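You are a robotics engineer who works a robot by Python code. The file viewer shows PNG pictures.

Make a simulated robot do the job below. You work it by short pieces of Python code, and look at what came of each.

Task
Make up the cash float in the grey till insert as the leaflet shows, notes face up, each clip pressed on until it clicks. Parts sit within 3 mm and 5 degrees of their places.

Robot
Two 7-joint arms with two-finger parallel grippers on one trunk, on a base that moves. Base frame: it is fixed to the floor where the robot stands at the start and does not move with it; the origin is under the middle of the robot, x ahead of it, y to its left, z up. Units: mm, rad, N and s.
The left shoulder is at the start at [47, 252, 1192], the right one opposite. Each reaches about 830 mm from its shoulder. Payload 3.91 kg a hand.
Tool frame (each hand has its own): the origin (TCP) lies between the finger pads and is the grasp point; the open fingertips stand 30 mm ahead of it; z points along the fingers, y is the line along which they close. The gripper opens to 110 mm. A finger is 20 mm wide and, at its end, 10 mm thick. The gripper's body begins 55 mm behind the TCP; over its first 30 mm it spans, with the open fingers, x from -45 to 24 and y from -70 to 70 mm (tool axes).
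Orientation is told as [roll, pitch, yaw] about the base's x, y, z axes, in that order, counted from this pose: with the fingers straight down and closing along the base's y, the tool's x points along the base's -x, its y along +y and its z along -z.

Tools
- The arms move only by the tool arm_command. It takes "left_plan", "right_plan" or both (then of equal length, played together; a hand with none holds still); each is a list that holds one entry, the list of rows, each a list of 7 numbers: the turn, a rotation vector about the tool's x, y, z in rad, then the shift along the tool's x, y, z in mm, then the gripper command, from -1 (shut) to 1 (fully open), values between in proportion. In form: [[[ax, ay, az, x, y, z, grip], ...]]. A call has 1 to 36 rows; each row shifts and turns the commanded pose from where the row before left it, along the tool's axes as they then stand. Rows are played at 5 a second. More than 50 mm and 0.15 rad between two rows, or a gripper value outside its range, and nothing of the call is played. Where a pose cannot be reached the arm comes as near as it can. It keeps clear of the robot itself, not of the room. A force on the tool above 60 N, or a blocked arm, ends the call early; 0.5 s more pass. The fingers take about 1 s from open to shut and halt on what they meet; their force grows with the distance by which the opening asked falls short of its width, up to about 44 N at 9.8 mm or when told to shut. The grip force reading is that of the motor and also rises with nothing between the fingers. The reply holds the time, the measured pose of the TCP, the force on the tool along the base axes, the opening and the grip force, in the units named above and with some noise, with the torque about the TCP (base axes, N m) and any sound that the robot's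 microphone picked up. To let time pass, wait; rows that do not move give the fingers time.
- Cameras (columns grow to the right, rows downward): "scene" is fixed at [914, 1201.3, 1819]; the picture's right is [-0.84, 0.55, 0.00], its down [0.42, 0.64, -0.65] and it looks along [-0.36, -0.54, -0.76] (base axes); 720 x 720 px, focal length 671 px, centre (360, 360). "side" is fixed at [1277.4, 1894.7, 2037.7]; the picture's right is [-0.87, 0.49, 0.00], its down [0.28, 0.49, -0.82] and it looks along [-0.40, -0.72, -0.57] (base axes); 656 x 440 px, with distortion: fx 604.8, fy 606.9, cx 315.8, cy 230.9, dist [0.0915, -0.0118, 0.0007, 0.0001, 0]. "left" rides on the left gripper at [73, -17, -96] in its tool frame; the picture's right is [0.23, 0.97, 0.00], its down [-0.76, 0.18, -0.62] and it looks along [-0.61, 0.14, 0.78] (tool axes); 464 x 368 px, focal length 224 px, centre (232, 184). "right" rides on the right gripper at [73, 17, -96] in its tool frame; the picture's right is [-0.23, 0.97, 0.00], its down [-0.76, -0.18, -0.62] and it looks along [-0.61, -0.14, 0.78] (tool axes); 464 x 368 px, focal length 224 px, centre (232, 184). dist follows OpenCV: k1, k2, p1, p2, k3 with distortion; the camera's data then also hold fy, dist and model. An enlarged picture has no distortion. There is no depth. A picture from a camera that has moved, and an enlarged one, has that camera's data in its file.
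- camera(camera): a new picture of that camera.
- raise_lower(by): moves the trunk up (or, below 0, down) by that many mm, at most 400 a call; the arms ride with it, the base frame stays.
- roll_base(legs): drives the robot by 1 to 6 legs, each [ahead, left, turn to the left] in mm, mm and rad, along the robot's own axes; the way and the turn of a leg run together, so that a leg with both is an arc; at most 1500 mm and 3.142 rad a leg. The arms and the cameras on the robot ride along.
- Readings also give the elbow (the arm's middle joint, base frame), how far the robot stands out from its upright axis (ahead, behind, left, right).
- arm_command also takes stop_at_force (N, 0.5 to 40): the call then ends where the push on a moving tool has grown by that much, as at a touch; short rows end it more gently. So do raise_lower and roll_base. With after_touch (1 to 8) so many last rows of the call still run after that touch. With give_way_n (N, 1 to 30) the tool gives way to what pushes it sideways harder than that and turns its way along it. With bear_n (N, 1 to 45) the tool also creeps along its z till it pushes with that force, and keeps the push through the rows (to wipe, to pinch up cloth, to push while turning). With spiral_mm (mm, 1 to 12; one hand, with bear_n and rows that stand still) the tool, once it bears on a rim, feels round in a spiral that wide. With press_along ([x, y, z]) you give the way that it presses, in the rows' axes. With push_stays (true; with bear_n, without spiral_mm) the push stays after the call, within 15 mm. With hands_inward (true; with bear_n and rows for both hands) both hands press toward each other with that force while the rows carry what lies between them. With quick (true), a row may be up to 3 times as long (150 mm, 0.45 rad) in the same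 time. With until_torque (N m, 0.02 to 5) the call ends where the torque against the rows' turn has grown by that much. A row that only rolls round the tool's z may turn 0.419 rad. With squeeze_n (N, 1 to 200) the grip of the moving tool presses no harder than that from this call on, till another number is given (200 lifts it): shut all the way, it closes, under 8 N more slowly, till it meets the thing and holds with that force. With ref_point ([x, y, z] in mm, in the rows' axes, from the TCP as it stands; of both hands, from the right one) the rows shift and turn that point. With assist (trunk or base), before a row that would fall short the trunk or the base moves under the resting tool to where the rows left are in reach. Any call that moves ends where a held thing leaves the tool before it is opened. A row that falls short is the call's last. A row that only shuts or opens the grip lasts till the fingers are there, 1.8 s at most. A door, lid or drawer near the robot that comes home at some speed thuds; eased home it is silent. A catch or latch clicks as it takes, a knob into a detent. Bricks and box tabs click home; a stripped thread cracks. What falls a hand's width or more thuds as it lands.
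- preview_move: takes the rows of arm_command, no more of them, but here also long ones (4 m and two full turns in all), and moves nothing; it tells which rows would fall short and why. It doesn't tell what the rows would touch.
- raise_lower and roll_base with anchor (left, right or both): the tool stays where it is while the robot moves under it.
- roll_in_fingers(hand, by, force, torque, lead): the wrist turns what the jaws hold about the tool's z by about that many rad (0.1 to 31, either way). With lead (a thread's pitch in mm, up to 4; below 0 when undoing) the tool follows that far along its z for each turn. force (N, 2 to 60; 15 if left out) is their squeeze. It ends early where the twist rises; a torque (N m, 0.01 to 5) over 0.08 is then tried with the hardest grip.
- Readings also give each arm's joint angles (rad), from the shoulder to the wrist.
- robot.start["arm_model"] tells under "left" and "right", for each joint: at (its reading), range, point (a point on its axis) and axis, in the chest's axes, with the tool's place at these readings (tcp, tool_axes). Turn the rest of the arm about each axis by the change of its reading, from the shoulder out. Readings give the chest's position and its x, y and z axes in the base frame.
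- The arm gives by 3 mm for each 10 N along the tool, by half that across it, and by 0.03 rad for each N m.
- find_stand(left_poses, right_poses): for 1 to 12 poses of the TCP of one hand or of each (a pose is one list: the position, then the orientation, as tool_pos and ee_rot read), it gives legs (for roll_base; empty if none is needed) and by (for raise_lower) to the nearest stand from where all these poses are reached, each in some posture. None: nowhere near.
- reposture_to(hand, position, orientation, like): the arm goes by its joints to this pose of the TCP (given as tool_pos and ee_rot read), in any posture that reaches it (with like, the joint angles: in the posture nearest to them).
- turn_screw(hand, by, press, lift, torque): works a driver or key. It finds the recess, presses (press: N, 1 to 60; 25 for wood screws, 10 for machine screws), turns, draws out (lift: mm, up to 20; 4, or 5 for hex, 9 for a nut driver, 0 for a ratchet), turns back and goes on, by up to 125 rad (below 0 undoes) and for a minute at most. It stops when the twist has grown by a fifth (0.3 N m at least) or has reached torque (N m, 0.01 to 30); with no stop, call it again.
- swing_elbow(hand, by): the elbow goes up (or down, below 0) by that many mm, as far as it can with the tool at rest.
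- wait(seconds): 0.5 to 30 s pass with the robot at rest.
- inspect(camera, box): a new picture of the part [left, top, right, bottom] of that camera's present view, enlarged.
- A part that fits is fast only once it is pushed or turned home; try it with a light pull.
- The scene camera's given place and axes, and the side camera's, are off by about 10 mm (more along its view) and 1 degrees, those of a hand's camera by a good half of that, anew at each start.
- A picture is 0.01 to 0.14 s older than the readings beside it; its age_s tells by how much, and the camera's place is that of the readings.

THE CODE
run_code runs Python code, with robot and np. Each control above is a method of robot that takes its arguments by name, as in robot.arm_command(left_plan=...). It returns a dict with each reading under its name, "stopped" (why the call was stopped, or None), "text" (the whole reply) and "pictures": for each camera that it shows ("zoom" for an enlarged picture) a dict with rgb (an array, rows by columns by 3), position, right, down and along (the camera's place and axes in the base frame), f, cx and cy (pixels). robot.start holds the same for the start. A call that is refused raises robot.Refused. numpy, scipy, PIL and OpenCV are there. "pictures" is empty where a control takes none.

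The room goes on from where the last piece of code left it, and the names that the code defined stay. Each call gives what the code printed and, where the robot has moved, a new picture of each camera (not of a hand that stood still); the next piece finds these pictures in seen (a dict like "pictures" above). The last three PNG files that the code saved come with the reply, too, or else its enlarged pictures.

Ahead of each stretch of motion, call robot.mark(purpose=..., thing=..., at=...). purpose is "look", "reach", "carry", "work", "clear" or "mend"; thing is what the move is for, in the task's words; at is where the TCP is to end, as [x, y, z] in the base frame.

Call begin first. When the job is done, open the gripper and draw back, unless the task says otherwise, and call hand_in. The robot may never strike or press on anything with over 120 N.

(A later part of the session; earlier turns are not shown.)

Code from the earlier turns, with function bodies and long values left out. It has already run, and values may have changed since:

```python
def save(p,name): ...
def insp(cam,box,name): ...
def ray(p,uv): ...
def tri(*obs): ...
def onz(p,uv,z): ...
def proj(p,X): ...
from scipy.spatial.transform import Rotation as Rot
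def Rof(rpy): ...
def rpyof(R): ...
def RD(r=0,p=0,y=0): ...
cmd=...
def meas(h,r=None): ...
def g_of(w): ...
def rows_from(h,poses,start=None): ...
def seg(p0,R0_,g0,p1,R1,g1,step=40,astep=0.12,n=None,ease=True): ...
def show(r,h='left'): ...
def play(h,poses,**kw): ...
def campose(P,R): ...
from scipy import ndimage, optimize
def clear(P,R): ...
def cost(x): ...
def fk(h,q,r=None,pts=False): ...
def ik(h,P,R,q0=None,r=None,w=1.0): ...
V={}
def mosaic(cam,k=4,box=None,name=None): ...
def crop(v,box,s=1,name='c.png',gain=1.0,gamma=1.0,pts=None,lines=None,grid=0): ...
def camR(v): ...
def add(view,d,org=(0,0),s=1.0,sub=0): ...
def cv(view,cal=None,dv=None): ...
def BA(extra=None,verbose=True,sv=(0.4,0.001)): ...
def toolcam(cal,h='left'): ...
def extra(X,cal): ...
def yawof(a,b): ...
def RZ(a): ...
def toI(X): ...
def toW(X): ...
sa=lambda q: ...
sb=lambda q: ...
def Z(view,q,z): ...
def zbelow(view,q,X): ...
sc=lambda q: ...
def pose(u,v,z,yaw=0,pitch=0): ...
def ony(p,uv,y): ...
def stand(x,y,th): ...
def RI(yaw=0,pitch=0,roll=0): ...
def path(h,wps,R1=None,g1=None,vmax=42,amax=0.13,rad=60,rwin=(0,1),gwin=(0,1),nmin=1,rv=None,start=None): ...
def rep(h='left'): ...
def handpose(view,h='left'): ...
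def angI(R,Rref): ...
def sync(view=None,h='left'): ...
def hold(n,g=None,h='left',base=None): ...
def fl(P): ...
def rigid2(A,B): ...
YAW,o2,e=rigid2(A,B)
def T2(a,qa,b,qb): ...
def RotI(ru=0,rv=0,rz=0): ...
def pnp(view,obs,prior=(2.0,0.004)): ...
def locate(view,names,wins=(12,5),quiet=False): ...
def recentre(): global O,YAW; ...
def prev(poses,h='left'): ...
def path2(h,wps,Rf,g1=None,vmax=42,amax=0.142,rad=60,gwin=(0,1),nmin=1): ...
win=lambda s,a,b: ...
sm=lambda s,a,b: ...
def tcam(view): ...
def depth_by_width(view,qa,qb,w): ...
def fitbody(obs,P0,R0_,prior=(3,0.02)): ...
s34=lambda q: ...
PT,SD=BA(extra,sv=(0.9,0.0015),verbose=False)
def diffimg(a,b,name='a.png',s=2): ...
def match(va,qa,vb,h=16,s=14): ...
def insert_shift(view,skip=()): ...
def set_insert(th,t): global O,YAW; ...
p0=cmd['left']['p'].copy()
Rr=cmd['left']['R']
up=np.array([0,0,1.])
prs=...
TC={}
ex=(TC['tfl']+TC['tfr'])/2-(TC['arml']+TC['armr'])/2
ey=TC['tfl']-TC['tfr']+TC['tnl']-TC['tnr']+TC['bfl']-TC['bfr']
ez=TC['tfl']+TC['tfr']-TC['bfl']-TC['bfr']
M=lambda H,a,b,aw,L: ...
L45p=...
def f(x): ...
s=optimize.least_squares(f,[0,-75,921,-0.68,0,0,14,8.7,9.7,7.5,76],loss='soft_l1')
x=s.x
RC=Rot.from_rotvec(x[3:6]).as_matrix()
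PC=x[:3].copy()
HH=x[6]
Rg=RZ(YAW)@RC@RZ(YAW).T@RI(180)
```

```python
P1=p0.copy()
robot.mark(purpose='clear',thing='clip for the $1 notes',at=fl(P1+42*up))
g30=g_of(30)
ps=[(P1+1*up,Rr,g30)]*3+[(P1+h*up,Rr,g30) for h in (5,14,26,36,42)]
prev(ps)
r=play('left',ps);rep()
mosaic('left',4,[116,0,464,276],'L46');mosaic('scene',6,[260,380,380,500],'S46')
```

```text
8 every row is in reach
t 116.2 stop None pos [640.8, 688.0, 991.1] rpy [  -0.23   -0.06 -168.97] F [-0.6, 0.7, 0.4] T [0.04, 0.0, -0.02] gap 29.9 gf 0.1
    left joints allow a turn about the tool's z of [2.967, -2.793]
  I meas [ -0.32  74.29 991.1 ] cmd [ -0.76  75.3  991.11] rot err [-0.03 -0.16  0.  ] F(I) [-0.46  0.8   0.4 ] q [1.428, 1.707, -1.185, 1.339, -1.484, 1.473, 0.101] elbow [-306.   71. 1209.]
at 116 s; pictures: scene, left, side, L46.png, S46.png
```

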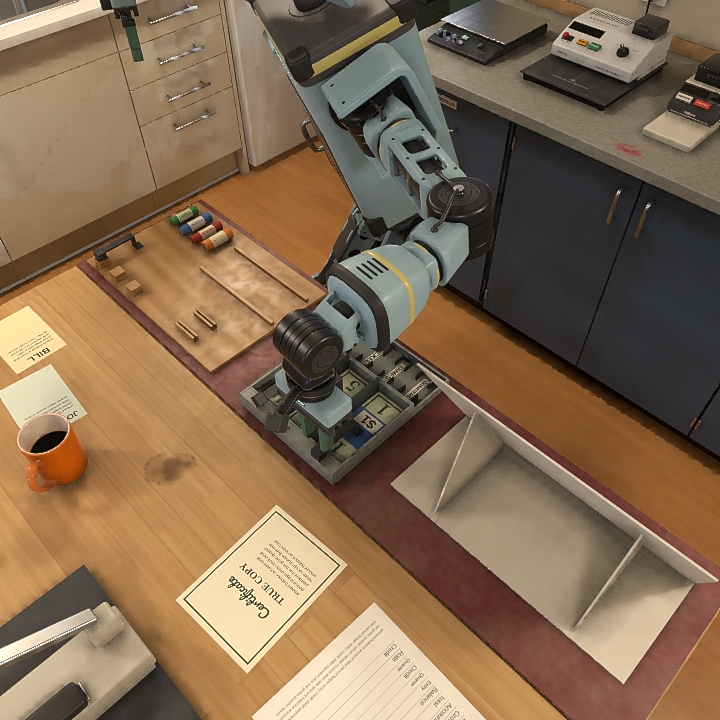

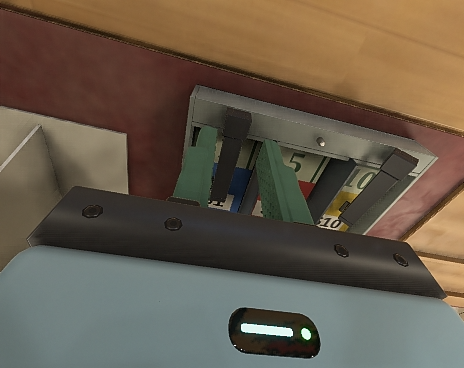

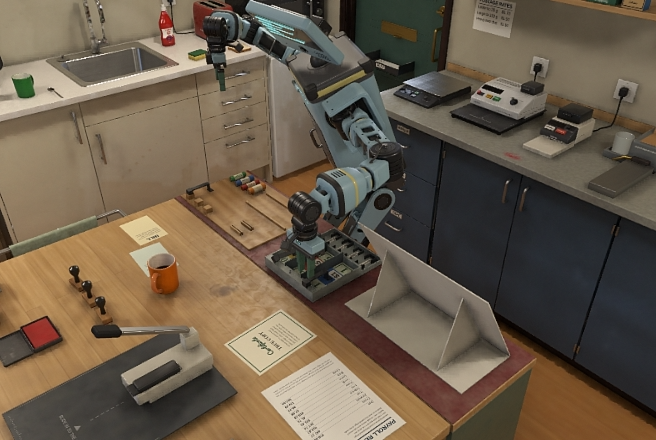

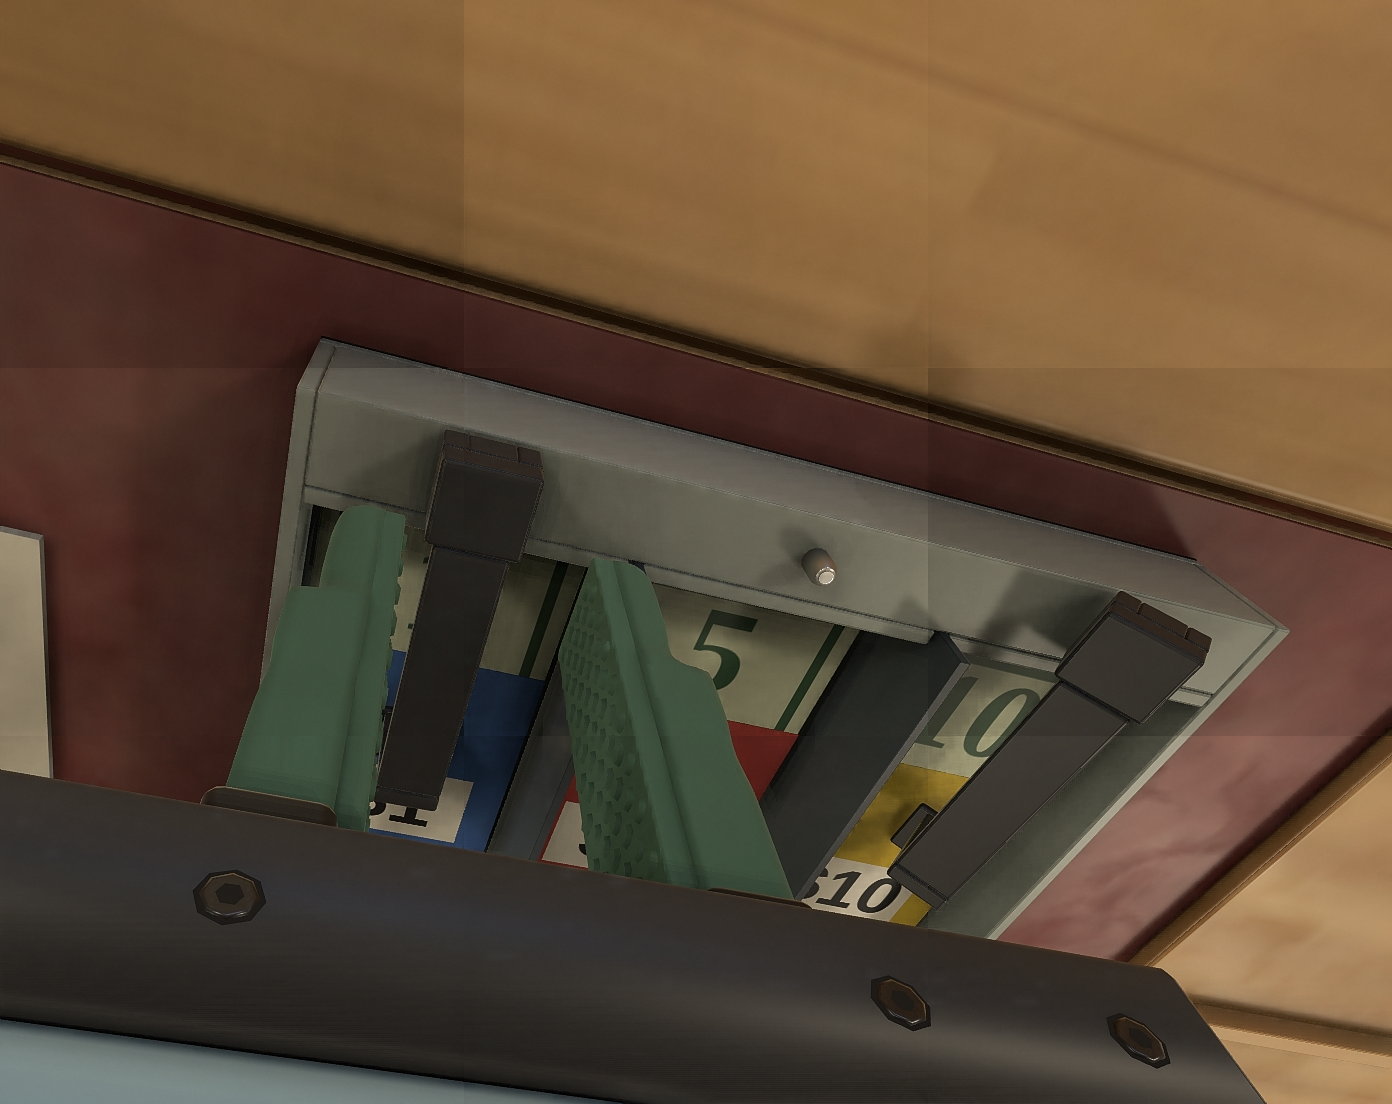

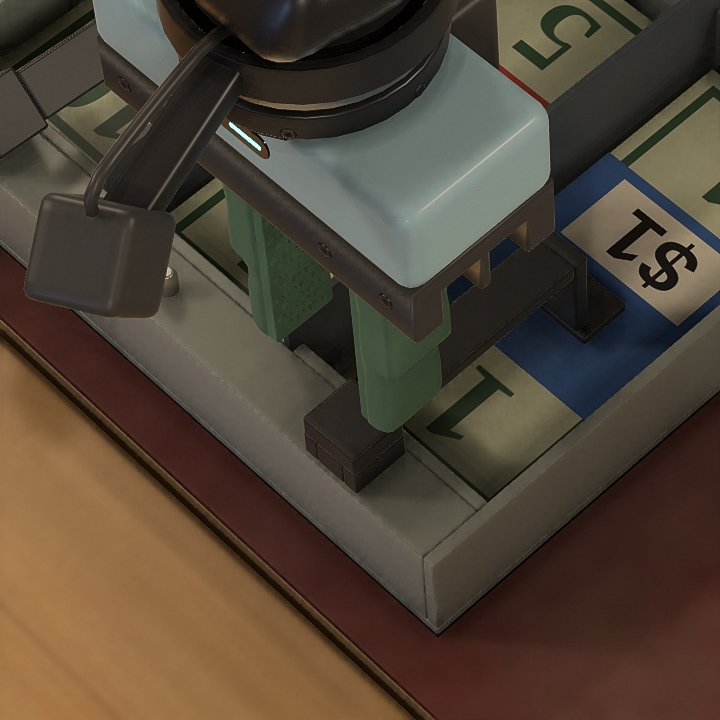

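```python
obs=[(PT['pin5'],(825.5,575.5)),(PT['nfl'],(297,388.5)),(PT['nfr'],(1290,631))]
print(pnp('L46',obs),V['L46']['dv'])
p,R=handpose('L46');print(toI(p),angI(R,RI(180)))
m=M(*x[6:])
print({n:proj(cv('L46'),toW(PC+RC@np.array(m[n],float))).round(0).tolist() for n in m})
sync('L46')
Tg=PC+RC@[0.5,0,HH-5+30];Tpre=Tg+RC@[0,0,19]
ps=path('left',[toW([-2,0,992]),toW(Tpre)],Rg,g_of(27),vmax=22,amax=0.09,rwin=(0,0.9))
prev(ps)
for P,R,g in ps: print(toI(P),[round(toI(P+R@[0,y,30])[2],1) for y in (-24,24)],toI(P+R@[-45,-70,-55]))
```

```text
[0.72 0.25 0.33] [ 1.01 -0.73 -0.02  0.   -0.   -0.  ]
[ -0.41  74.7  989.44] [ 0.29 -0.02  0.33]
{'tfl': [1111.0, 613.0], 'tfr': [1205.0, 662.0], 'tnr': [1142.0, 724.0], 'tnl': [1055.0, 676.0], 'sl': [1142.0, 602.0], 'sr': [1189.0, 626.0], 'legl': [891.0, 873.0], 'armr': [950.0, 900.0], 'arml': [898.0, 865.0], 'bfl': [1120.0, 592.0], 'bfr': [1210.0, 638.0]}
11 every row is in reach
[ -0.51  70.29 989.59] [np.float64(959.1), np.float64(960.1)] [ -45.99  141.32 1042.86]
[ -0.69  61.47 989.89] [np.float64(958.1), np.float64(961.9)] [ -46.27  135.45 1038.88]
[ -0.97  48.24 990.11] [np.float64(956.7), np.float64(964.3)] [ -46.64  126.19 1032.4 ]
[ -1.24  35.01 989.78] [np.float64(954.9), np.float64(966.5)] [ -46.92  116.37 1025.06]
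[ -1.5   21.82 988.69] [np.float64(952.6), np.float64(968.0)] [ -47.12  105.99 1016.71]
[ -1.74   8.74 986.74] [np.float64(949.7), np.float64(968.8)] [ -47.22   95.1  1007.29]
[ -1.97  -4.15 983.75] [np.float64(946.0), np.float64(968.7)] [-47.23  83.79 996.67]
[ -2.16 -16.68 979.51] [np.float64(941.4), np.float64(967.4)] [-47.14  72.2  984.7 ]
[ -2.33 -28.57 973.72] [np.float64(935.4), np.float64(964.7)] [-46.95  60.6  971.13]
[ -2.41 -36.09 969.09] [np.float64(930.8), np.float64(960.4)] [-47.    53.08 965.73]
[ -2.46 -39.81 966.73] [np.float64(928.4), np.float64(958.0)] [-47.04  49.36 963.36]
at 116 s; pictures: scene, side
```

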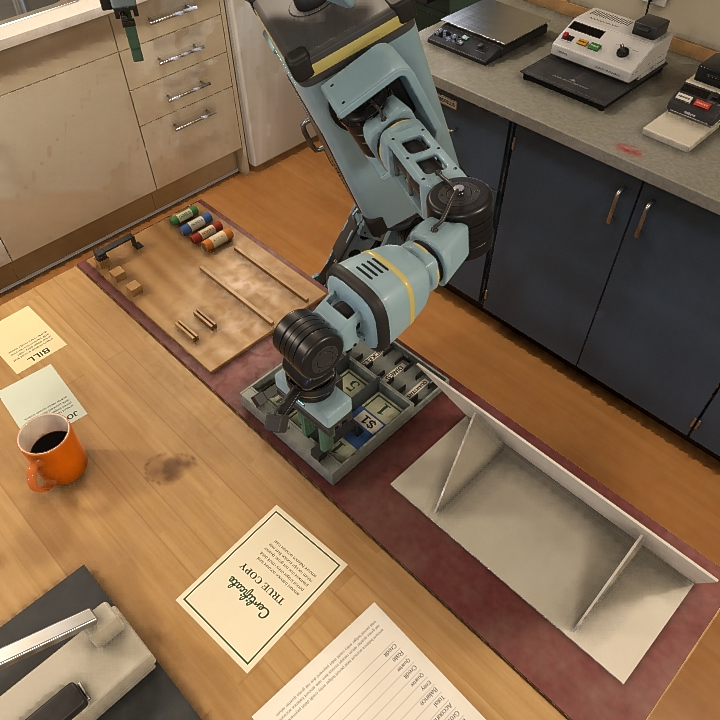

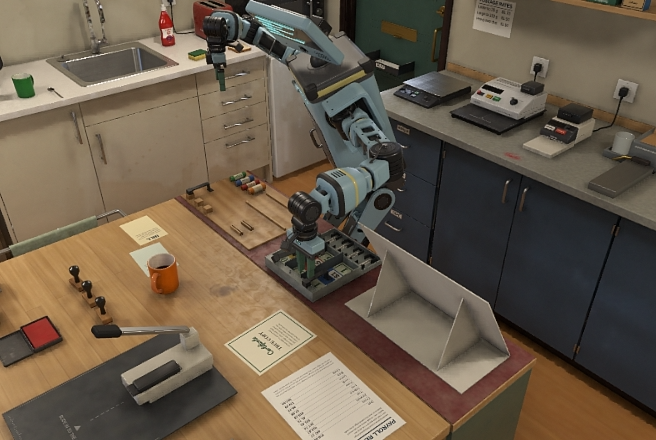

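```python
print(T2('L43',(993,698.5),'S42',(310,643)),T2('L43',(983,696),'S42',(316,647)))
print(Z('L43',(993,698.5),926),Z('L43',(983,696),926),Z('L45',(1067,783),926))
```

```text
(array([ -9.18, -37.01, 928.4 ]), [0.1, 0.1]) (array([ -9.82, -35.57, 927.2 ]), [0.0, 0.0])
[-10.53 -39.02 926.  ] [-10.45 -36.6  926.  ] [-10.59 -38.83 926.  ]
at 116 s; pictures: none, as the robot has not moved
```

```python
Tg=PC+RC@[4.5,0,HH-5+30];Tpre=Tg+RC@[1.5,0,20]
ps=path('left',[toW([3,0,993]),toW(Tpre)],Rg,g_of(27),vmax=20,amax=0.085,rwin=(0,0.9))
prev(ps)
robot.mark(purpose='mend',thing='clip for the $10 notes',at=fl(toW(Tg)))
r=play('left',ps);rep()
mosaic('left',4,[116,0,464,276],'L47');mosaic('scene',6,[230,330,350,450],'S47')
```

```text
11 every row is in reach
t 118.9 stop None pos [663.6, 576.1, 970.1] rpy [  38.16    4.18 -169.6 ] F [0.7, 0.2, -0.5] T [0.02, 0.0, 0.01] gap 28.1 gf 0.0
    left joints allow a turn about the tool's z of [2.793, -3.142]
  I meas [  1.17 -39.9  970.1 ] cmd [  2.97 -39.21 967.91] rot err [ 0.04  0.02 -0.18] F(I) [ 0.73  0.07 -0.5 ] q [1.419, 1.696, -1.37, 1.335, -0.731, 1.246, -0.173] elbow [-308.   73. 1198.]
at 119 s; pictures: scene, left, side, L47.png, S47.png
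```

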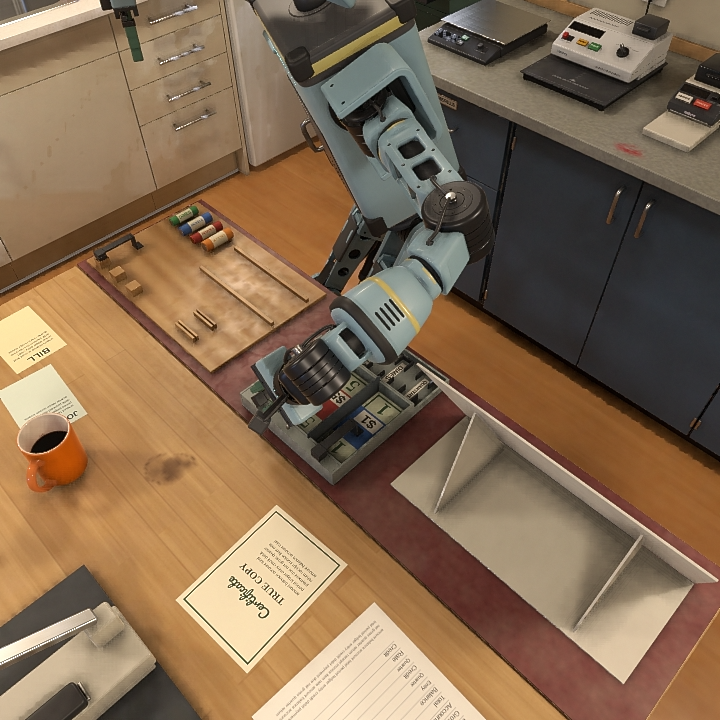

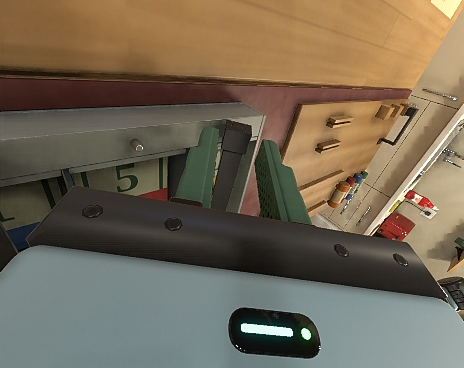

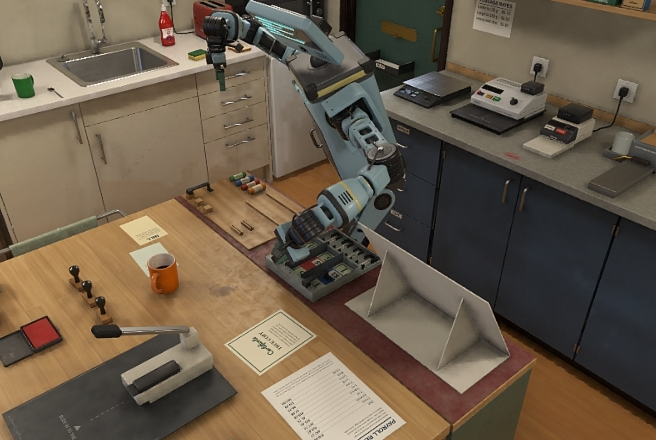

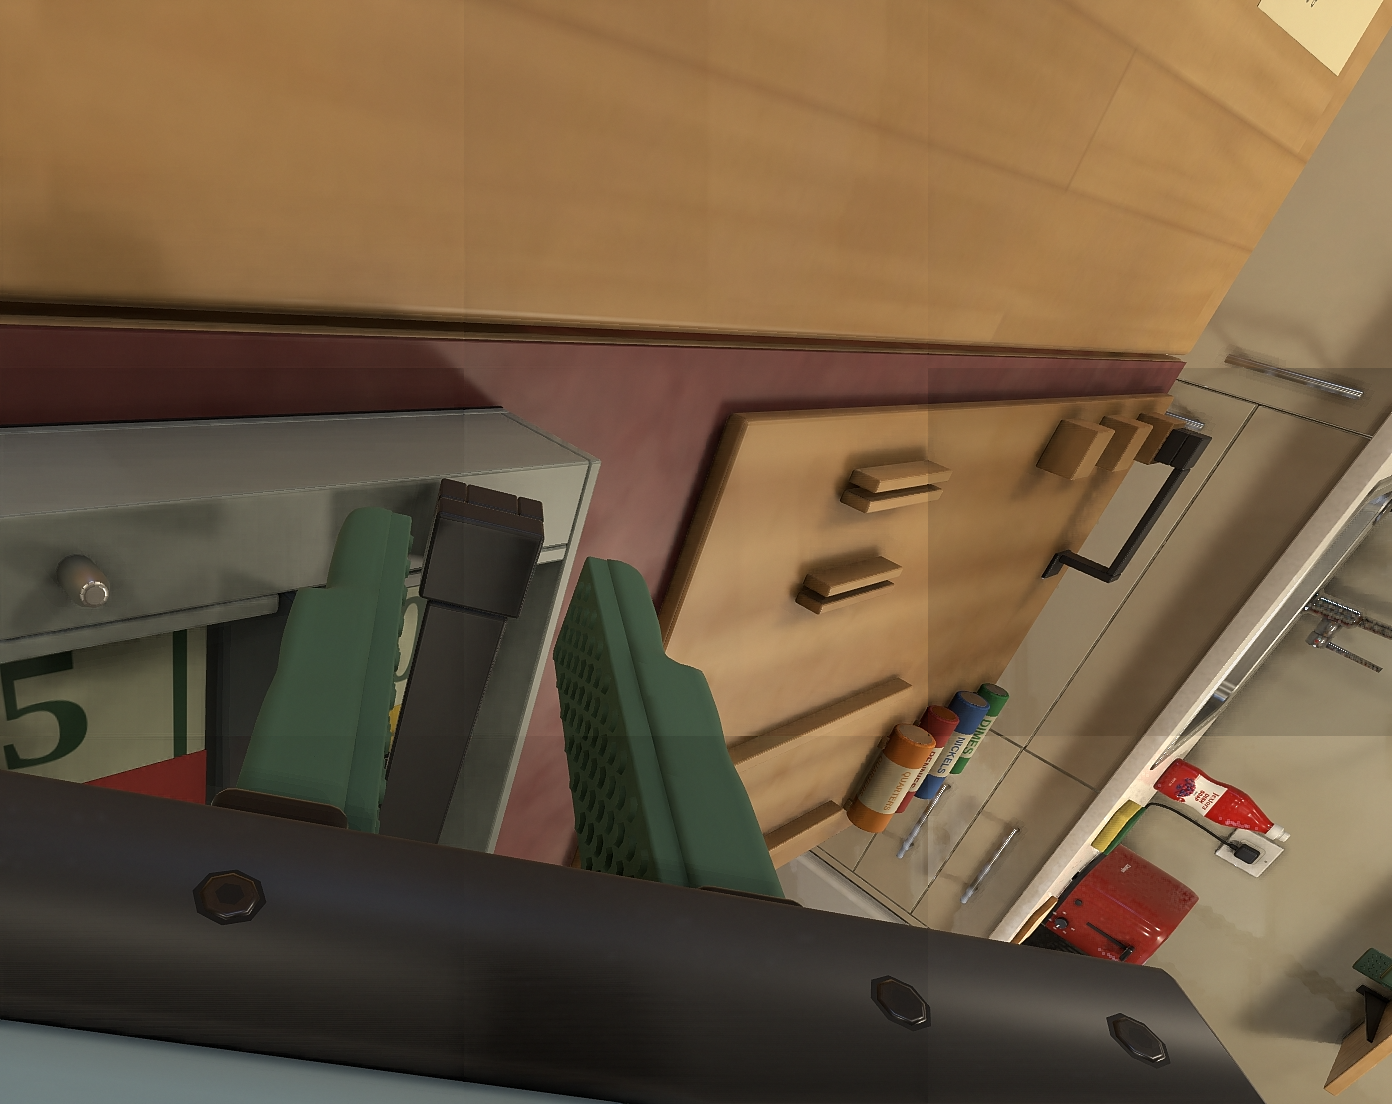

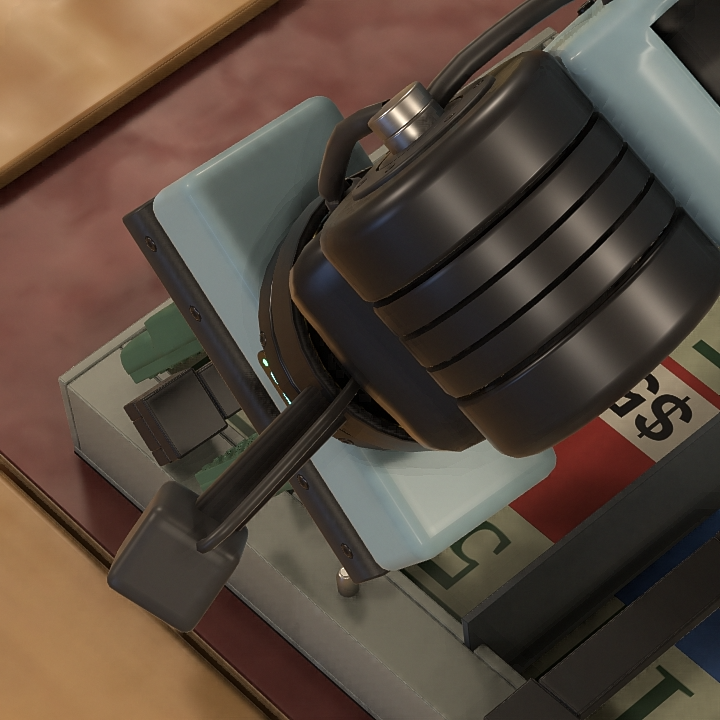

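```python
obs=[(PT['pin5'],(94.5,594.5)),(PT['nfr'],(601,462))]
print(pnp('L47',obs),V['L47']['dv'])
p,R=handpose('L47');print(toI(p),angI(R,Rg))
pts=[proj(cv('L47'),toW(PC+RC@np.array(m[n],float))) for n in m]
print('hub top centre in tool',R.T@(toW(PC+RC@[0,0,HH])-p))
crop('L47',[380,440,640,660],4,'a.png',gamma=0.55,grid=20,pts=pts)
```

```text
[0.05 0.11] [-1.69 -1.08 -0.9   0.   -0.   -0.  ]
[  1.78 -37.93 968.55] [ 0.12  0.04 -0.17]
hub top centre in tool [-4.74  0.66 46.37]
at 119 s; pictures: a.png
```

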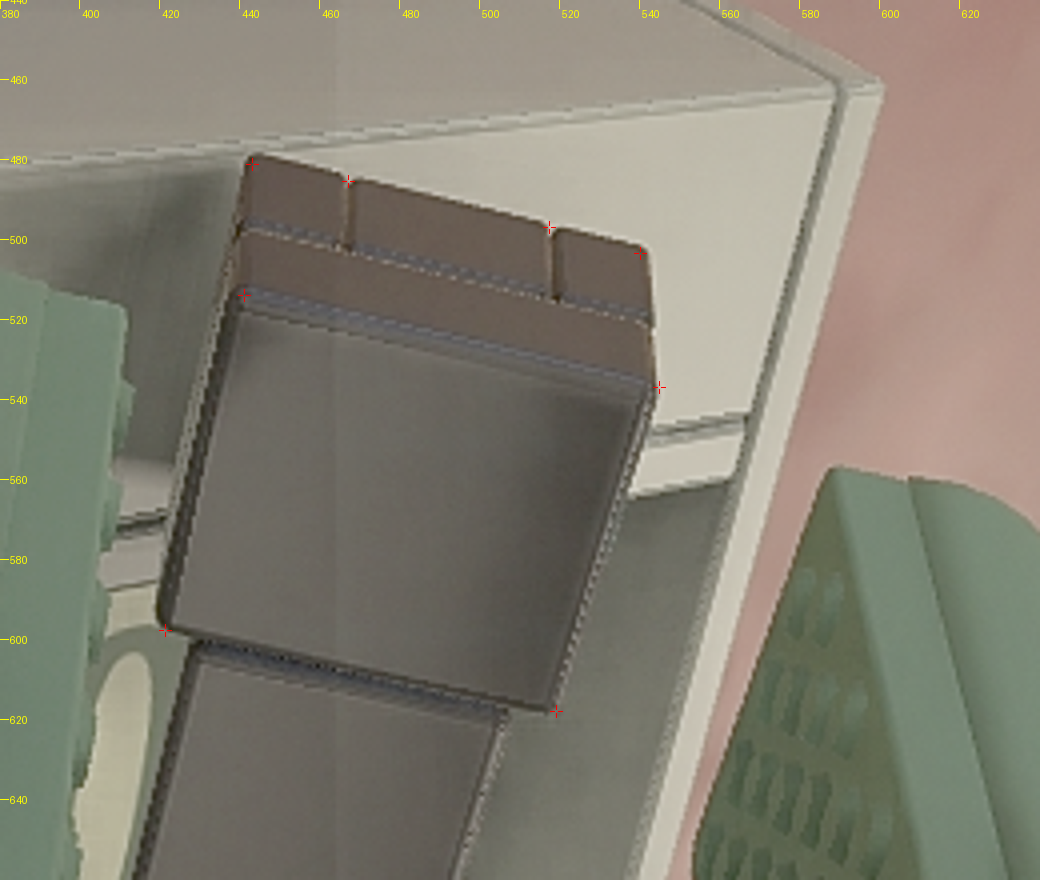

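```python
sync('L47')
Tg=PC+RC@[4.8,0,HH-5.5+30]
ps=path('left',[toW(Tg)],Rg,g_of(26),vmax=5,gwin=(0,0.3))
prev(ps)
r=play('left',ps,stop_at_force=2.5);rep()
mosaic('left',4,[116,0,464,276],'L48');mosaic('scene',6,[230,330,350,450],'S48')
```

```text
7 every row is in reach
t 120.8 stop stopped in row 7 (left hand): the force on the tool changed by as much as was asked; the commanded pose now lies on the row's line, as far along as the tool got pos [669.8, 564.2, 953.9] rpy [  38.16    4.18 -169.6 ] F [-0.5, -0.9, 0.8] T [0.01, 0.03, -0.01] gap 26.1 gf 0.0
    left joints allow a turn about the tool's z of [2.793, -3.142]
    stopped in row 7 (left hand) the force on the tool changed by as much as was asked; the commanded pose now lies on the row's line, as far along as the tool got
  I meas [  5.03 -52.75 953.9 ] cmd [  2.92 -51.89 951.76] rot err [ 0.04  0.02 -0.18] F(I) [-0.66 -0.79  0.8 ] q [1.401, 1.674, -1.382, 1.347, -0.728, 1.199, -0.171] elbow [-299.   68. 1196.]
at 121 s; pictures: scene, left, side, L48.png, S48.png
```

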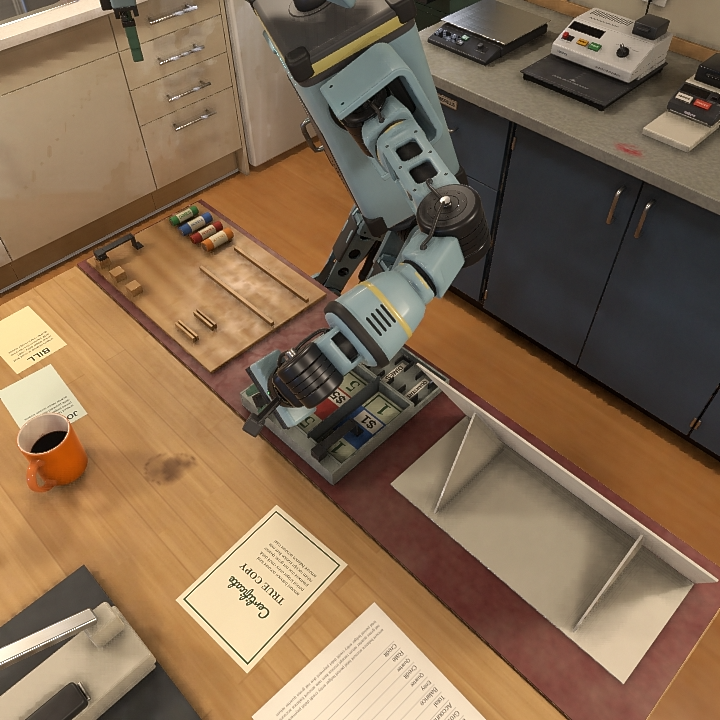

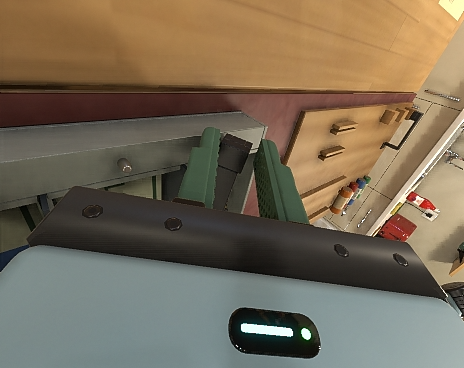

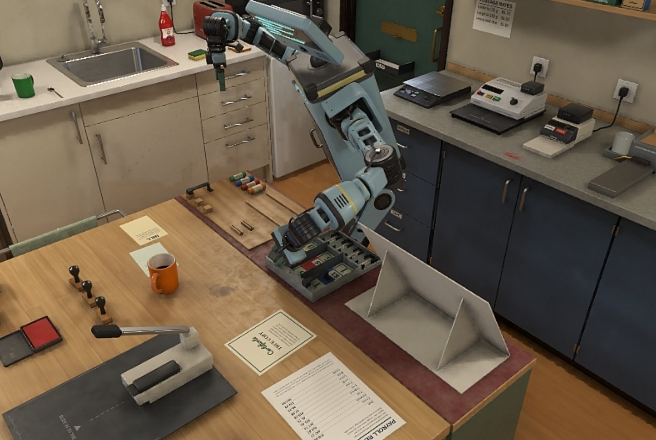

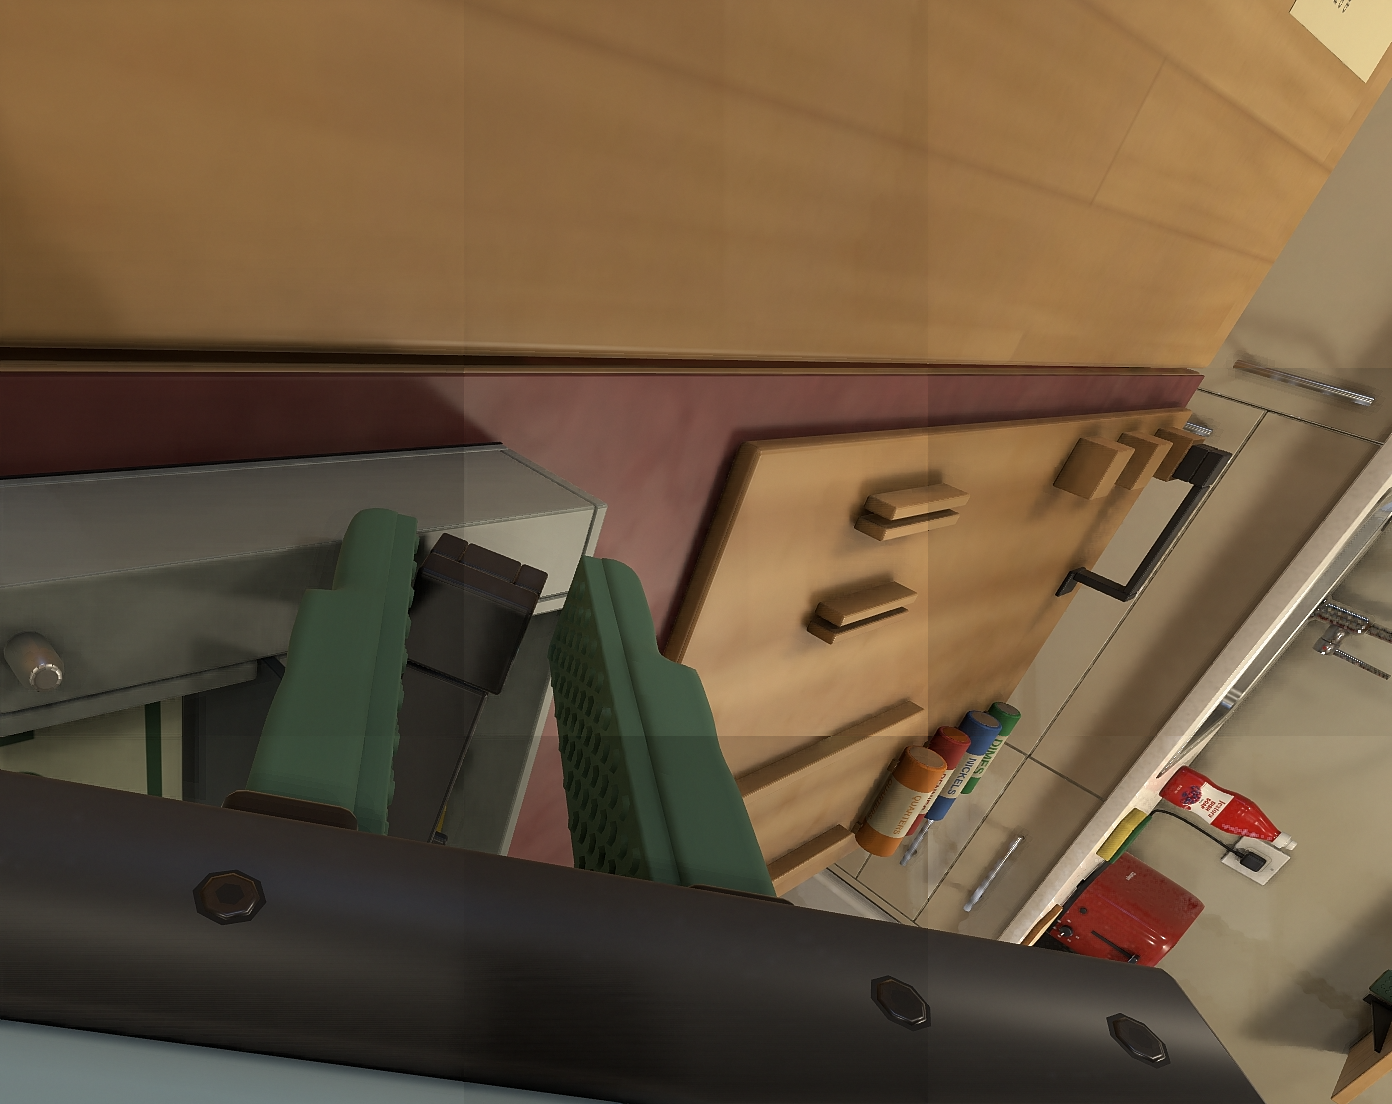

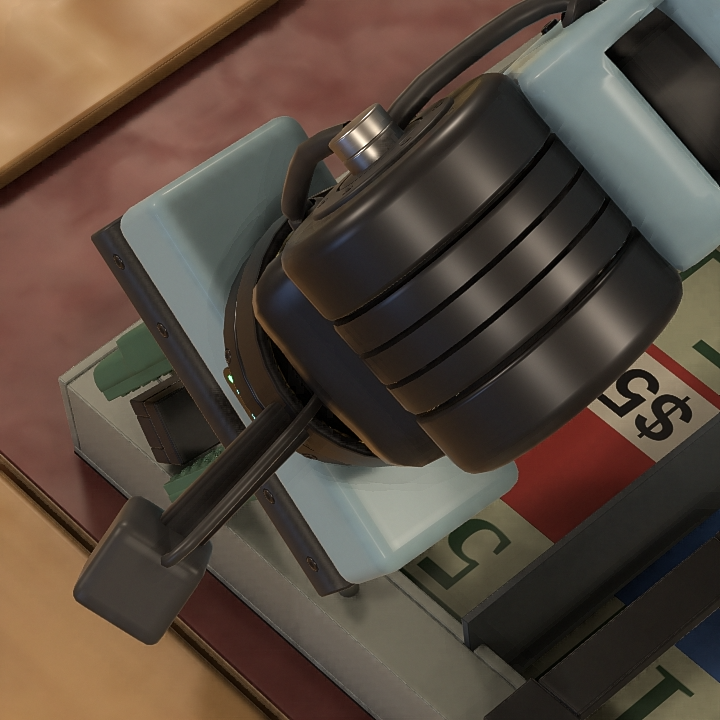

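```python
obs=[(PT['pin5'],(46,677)),(PT['nfr'],(607.5,506))]
print(pnp('L48',obs),V['L48']['dv'])
p,R=handpose('L48');print(toI(p),angI(R,Rg))
pts=[proj(cv('L48'),toW(PC+RC@np.array(m[n],float))) for n in m]
print('old hub top centre in tool',R.T@(toW(PC+RC@[0,0,HH])-p))
mosaic('left',6,[198,100,275,222],'L48z')
crop('L48',[360,490,620,860],3.5,'a.png',gamma=0.5,grid=20,pts=pts)
crop('S48',[80,320,260,520],6,'b.png',gamma=0.5,grid=20)
```

```text
[0.1  0.13] [-1.51  0.96 -0.39  0.   -0.   -0.  ]
[  4.84 -49.82 954.06] [ 0.22  0.13 -0.14]
old hub top centre in tool [-6.79  0.4  27.5 ]
at 121 s; pictures: L48z.png, a.png, b.png
```

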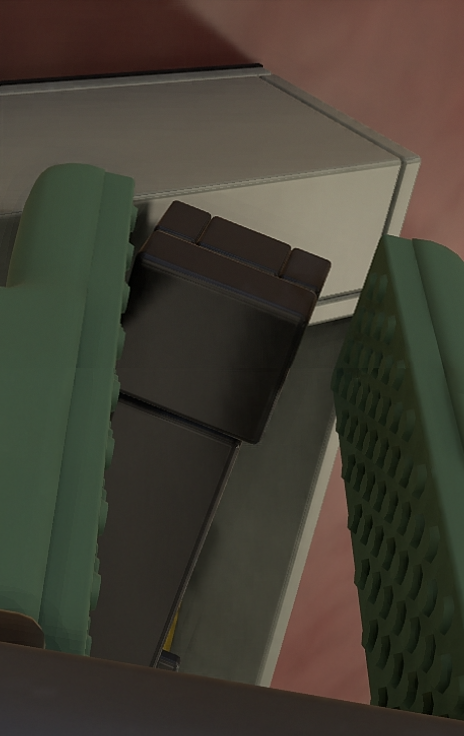

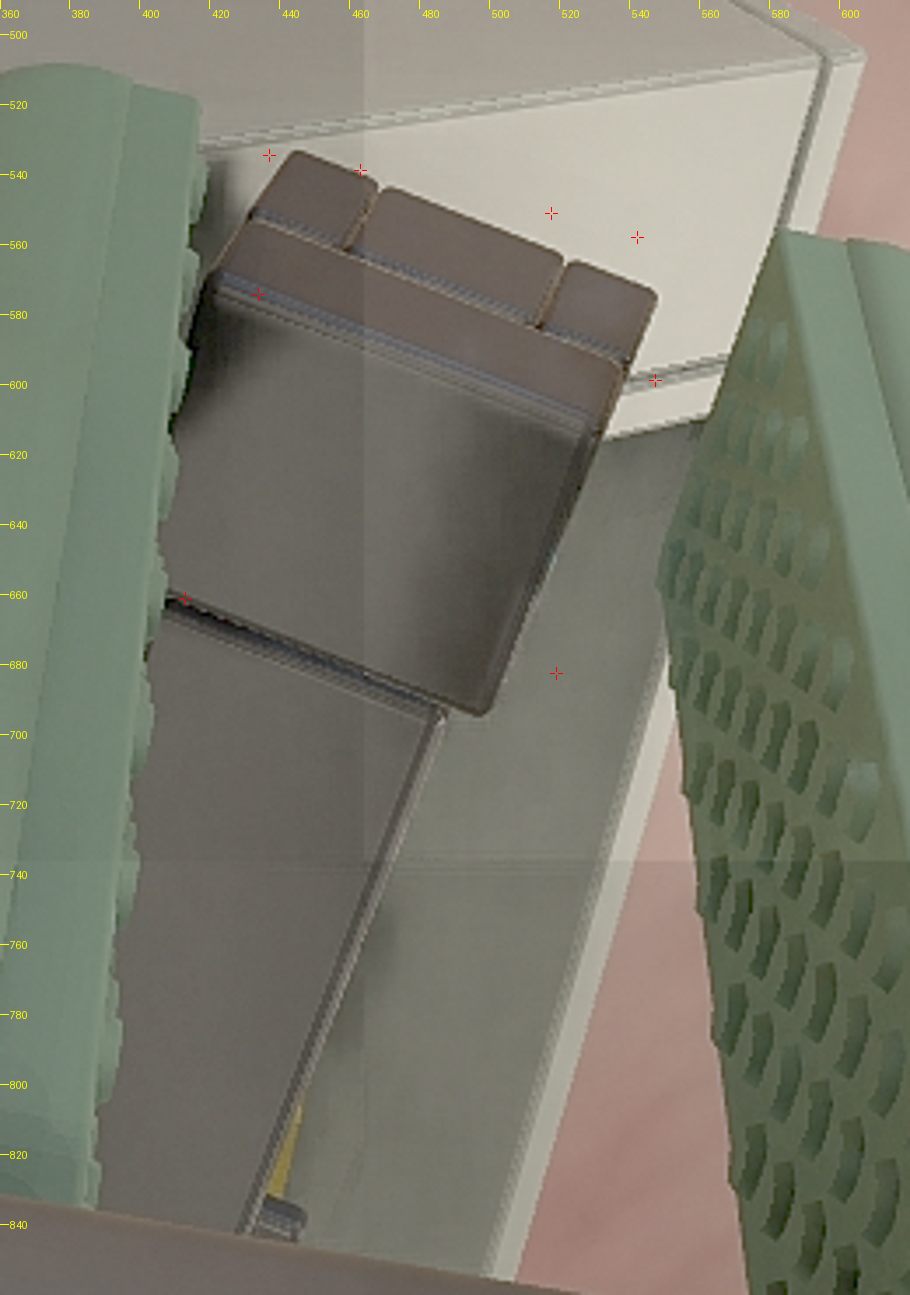

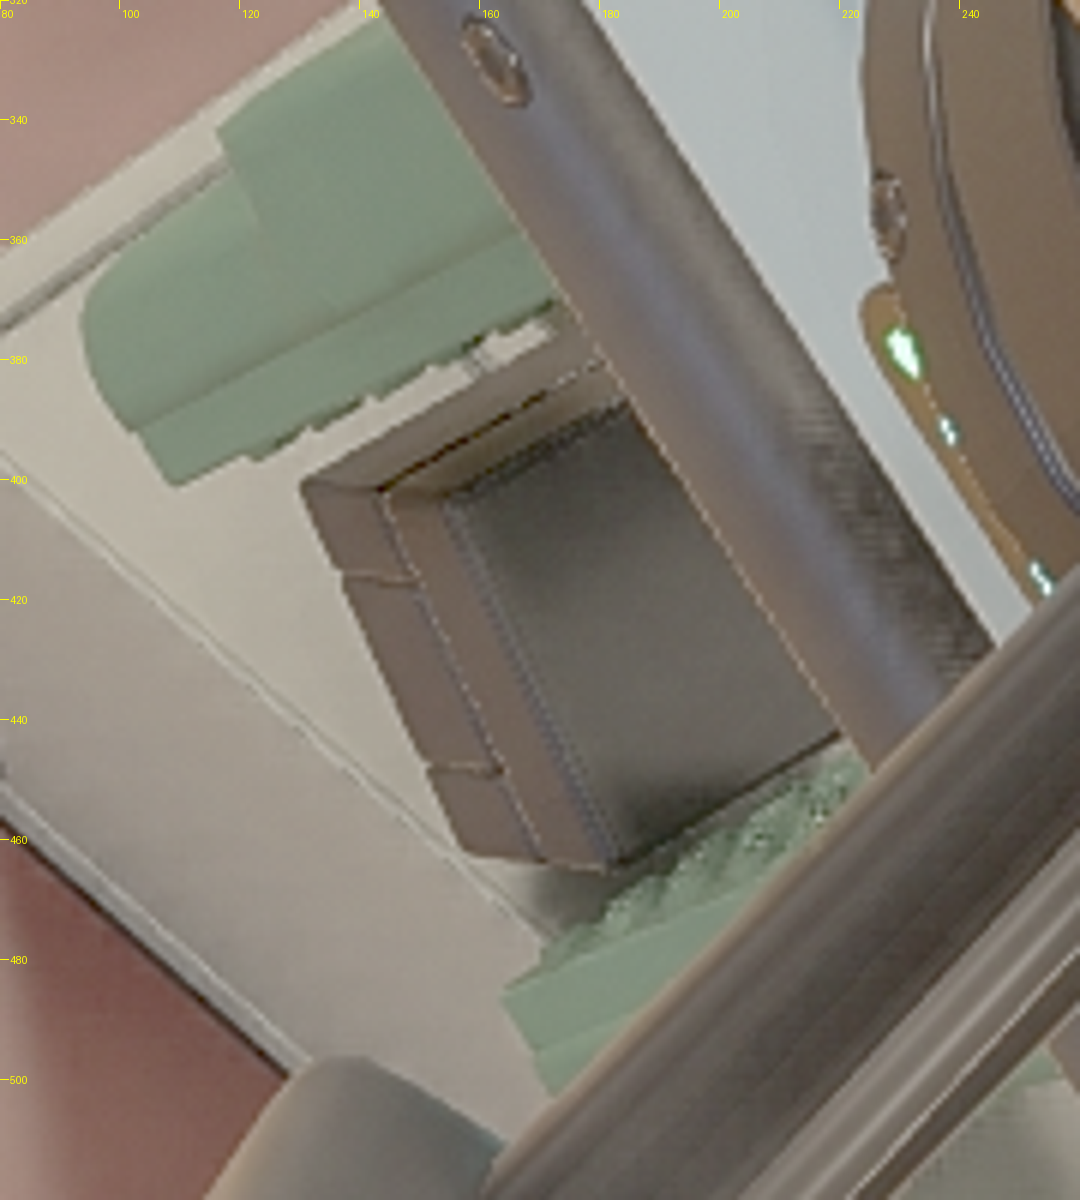

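```python
Lp=dict(bfl=(444,533),sl=(468.5,543),sr=(522,563.5),bfr=(548,573),tfl=(421.5,571),tfr=(532,614),tnr=(499,694.5))
Sp=dict(bfr=(130.5,401),sr=(137,415.5),sl=(151.5,448),bfl=(158,462),tfr=(154.5,404),tfl=(182,464))
def linedist(view,A,B,q):
    a,b=proj(cv(view),A),proj(cv(view),B);d=(b-a)/np.linalg.norm(b-a);return d[0]*(q[1]-a[1])-d[1]*(q[0]-a[0])
def f(y):
    R=RZ(YAW)@Rot.from_rotvec(y[3:6]).as_matrix();P=toW(y[:3]);o=[]
    for n in Lp: o+=list((proj(cv('L48'),P+R@np.array(m[n],float))-Lp[n])/1.5)
    for n in Sp: o+=list((proj(cv('S48'),P+R@np.array(m[n],float))-Sp[n])/1.0)
    for q in [(486.5,694),(431,843)]: o.append(linedist('L48',P+R@[-9,-7.6,HH],P+R@[-75,-7.6,HH],q)/1.5)
    return np.array(o)
s=optimize.least_squares(f,np.r_[PC,-0.9,0,0],loss='soft_l1');y=s.x
print(y[:3],np.degrees(y[3:]),s.fun.round(1))
RC2=Rot.from_rotvec(y[3:]).as_matrix();PC2=y[:3].copy();print(RC2)
for sx in (1,-1):
    for sy in (1,-1):
        a,b=PC2+RC2@[9*sx,10*sy,0],PC2+RC2@[9*sx,10*sy,HH]
        print(sx,sy,a,b,'tool',R.T@(toW(a)-p),R.T@(toW(b)-p))
for q in [(-72,10,-21),(-72,-10,-21),(-90,10,-21),(-90,-10,-21),(-79,7.5,HH),(-79,-7.5,HH)]: print(q,PC2+RC2@q,PC+RC@q)
print('finger',[toI(p+R@[xx,yy,30]) for xx in (-10,10) for yy in (-23,-13,13)])
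print('tips seen',T2('L48',(418,518),'S48',(164,486)),T2('L48',(584,555.5),'S48',(109.5,401.5)))
```

```text
[ -0.15 -75.34 922.64] [-51.65  -5.88  -4.4 ] [ 0.3  1.3  0.6  0.   0.3  0.1 -1.   0.9 -0.  -0.5 -0.4 -0.8  0.2  0.1 -0.2  0.5 -0.7  1.1 -0.6  0.   0.4  0.   0.1 -1.1  0.9  0.1  0.4 -0.4]
[[ 0.99  0.11 -0.06]
 [-0.02  0.62  0.79]
 [ 0.12 -0.78  0.62]]
1 1 [  9.88 -69.37 915.95] [  9.06 -57.96 924.9 ] tool [ 2.43 -8.23 42.27] [  2.18 -11.69  28.16]
1 -1 [  7.68 -81.74 931.51] [  6.86 -70.32 940.46] tool [ 1.42 11.17 37.53] [ 1.17  7.71 23.42]
-1 1 [ -7.98 -68.95 913.76] [ -8.81 -57.53 922.71] tool [-15.54  -9.04  42.79] [-15.8  -12.5   28.68]
-1 -1 [-10.18 -81.31 929.33] [-11.   -69.9  938.28] tool [-16.56  10.36  38.05] [-16.81   6.9   23.94]
(-72, 10, -21) [-69.31 -83.97 893.18] [-69.86 -80.92 892.92]
(-72, -10, -21) [-71.5  -96.33 908.74] [-70.82 -96.63 905.25]
(-90, 10, -21) [-87.17 -83.55 890.99] [-87.81 -80.86 891.6 ]
(-90, -10, -21) [-89.36 -95.91 906.56] [-88.77 -96.58 903.93]
(-79, 7.5, np.float64(14.530371457811134)) [-78.54 -57.44 916.16] [-78.94 -60.88 921.79]
(-79, -7.5, np.float64(14.530371457811134)) [-80.19 -66.71 927.84] [-79.65 -72.67 931.04]
finger [array([ -2.45, -50.11, 915.65]), array([ -2.93, -57.99, 921.79]), array([ -4.19, -78.48, 937.74]), array([ 17.5 , -50.23, 917.07]), array([ 17.02, -58.11, 923.21]), array([ 15.76, -78.59, 939.17])]
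tips seen (array([ 15.76, -58.96, 920.9 ]), [0.2, 0.2]) (array([ 14.9 , -80.07, 939.3 ]), [0.2, 0.2])
at 121 s; pictures: none, as the robot has not moved
```

```python
sync('L48');p0=cmd['left']['p'].copy();Rr=cmd['left']['R'];g=g_of(22.6)
ps=[(p0+Rr@d,Rr,g) for d in ([0,0.8,0],[-0.7,1.4,0.3],[-1.4,1.5,1.6],[-2,1.5,3.0])]
r=play('left',ps,stop_at_force=3.5);rep()
mosaic('left',4,[116,0,464,276],'L49');mosaic('scene',6,[230,330,350,450],'S49')
crop('L49',[360,490,620,860],3.5,'a.png',gamma=0.5,grid=20)
crop('S49',[80,320,260,520],6,'b.png',gamma=0.5,grid=20)
```

```text
t 122.0 stop None pos [666.7, 561.7, 954.1] rpy [  38.27    4.18 -169.08] F [1.3, -1.6, 1.6] T [-0.03, 0.02, 0.01] gap 22.6 gf 0.4
    left joints allow a turn about the tool's z of [2.793, -3.142]
  I meas [  1.52 -54.62 954.1 ] cmd [  2.93 -52.84 952.48] rot err [-0.29 -0.11  0.47] F(I) [ 0.98 -1.81  1.6 ] q [1.396, 1.682, -1.386, 1.374, -0.723, 1.176, -0.161] elbow [-304.   72. 1200.]
at 122 s; pictures: scene, left, side, S49.png, a.png, b.png
```

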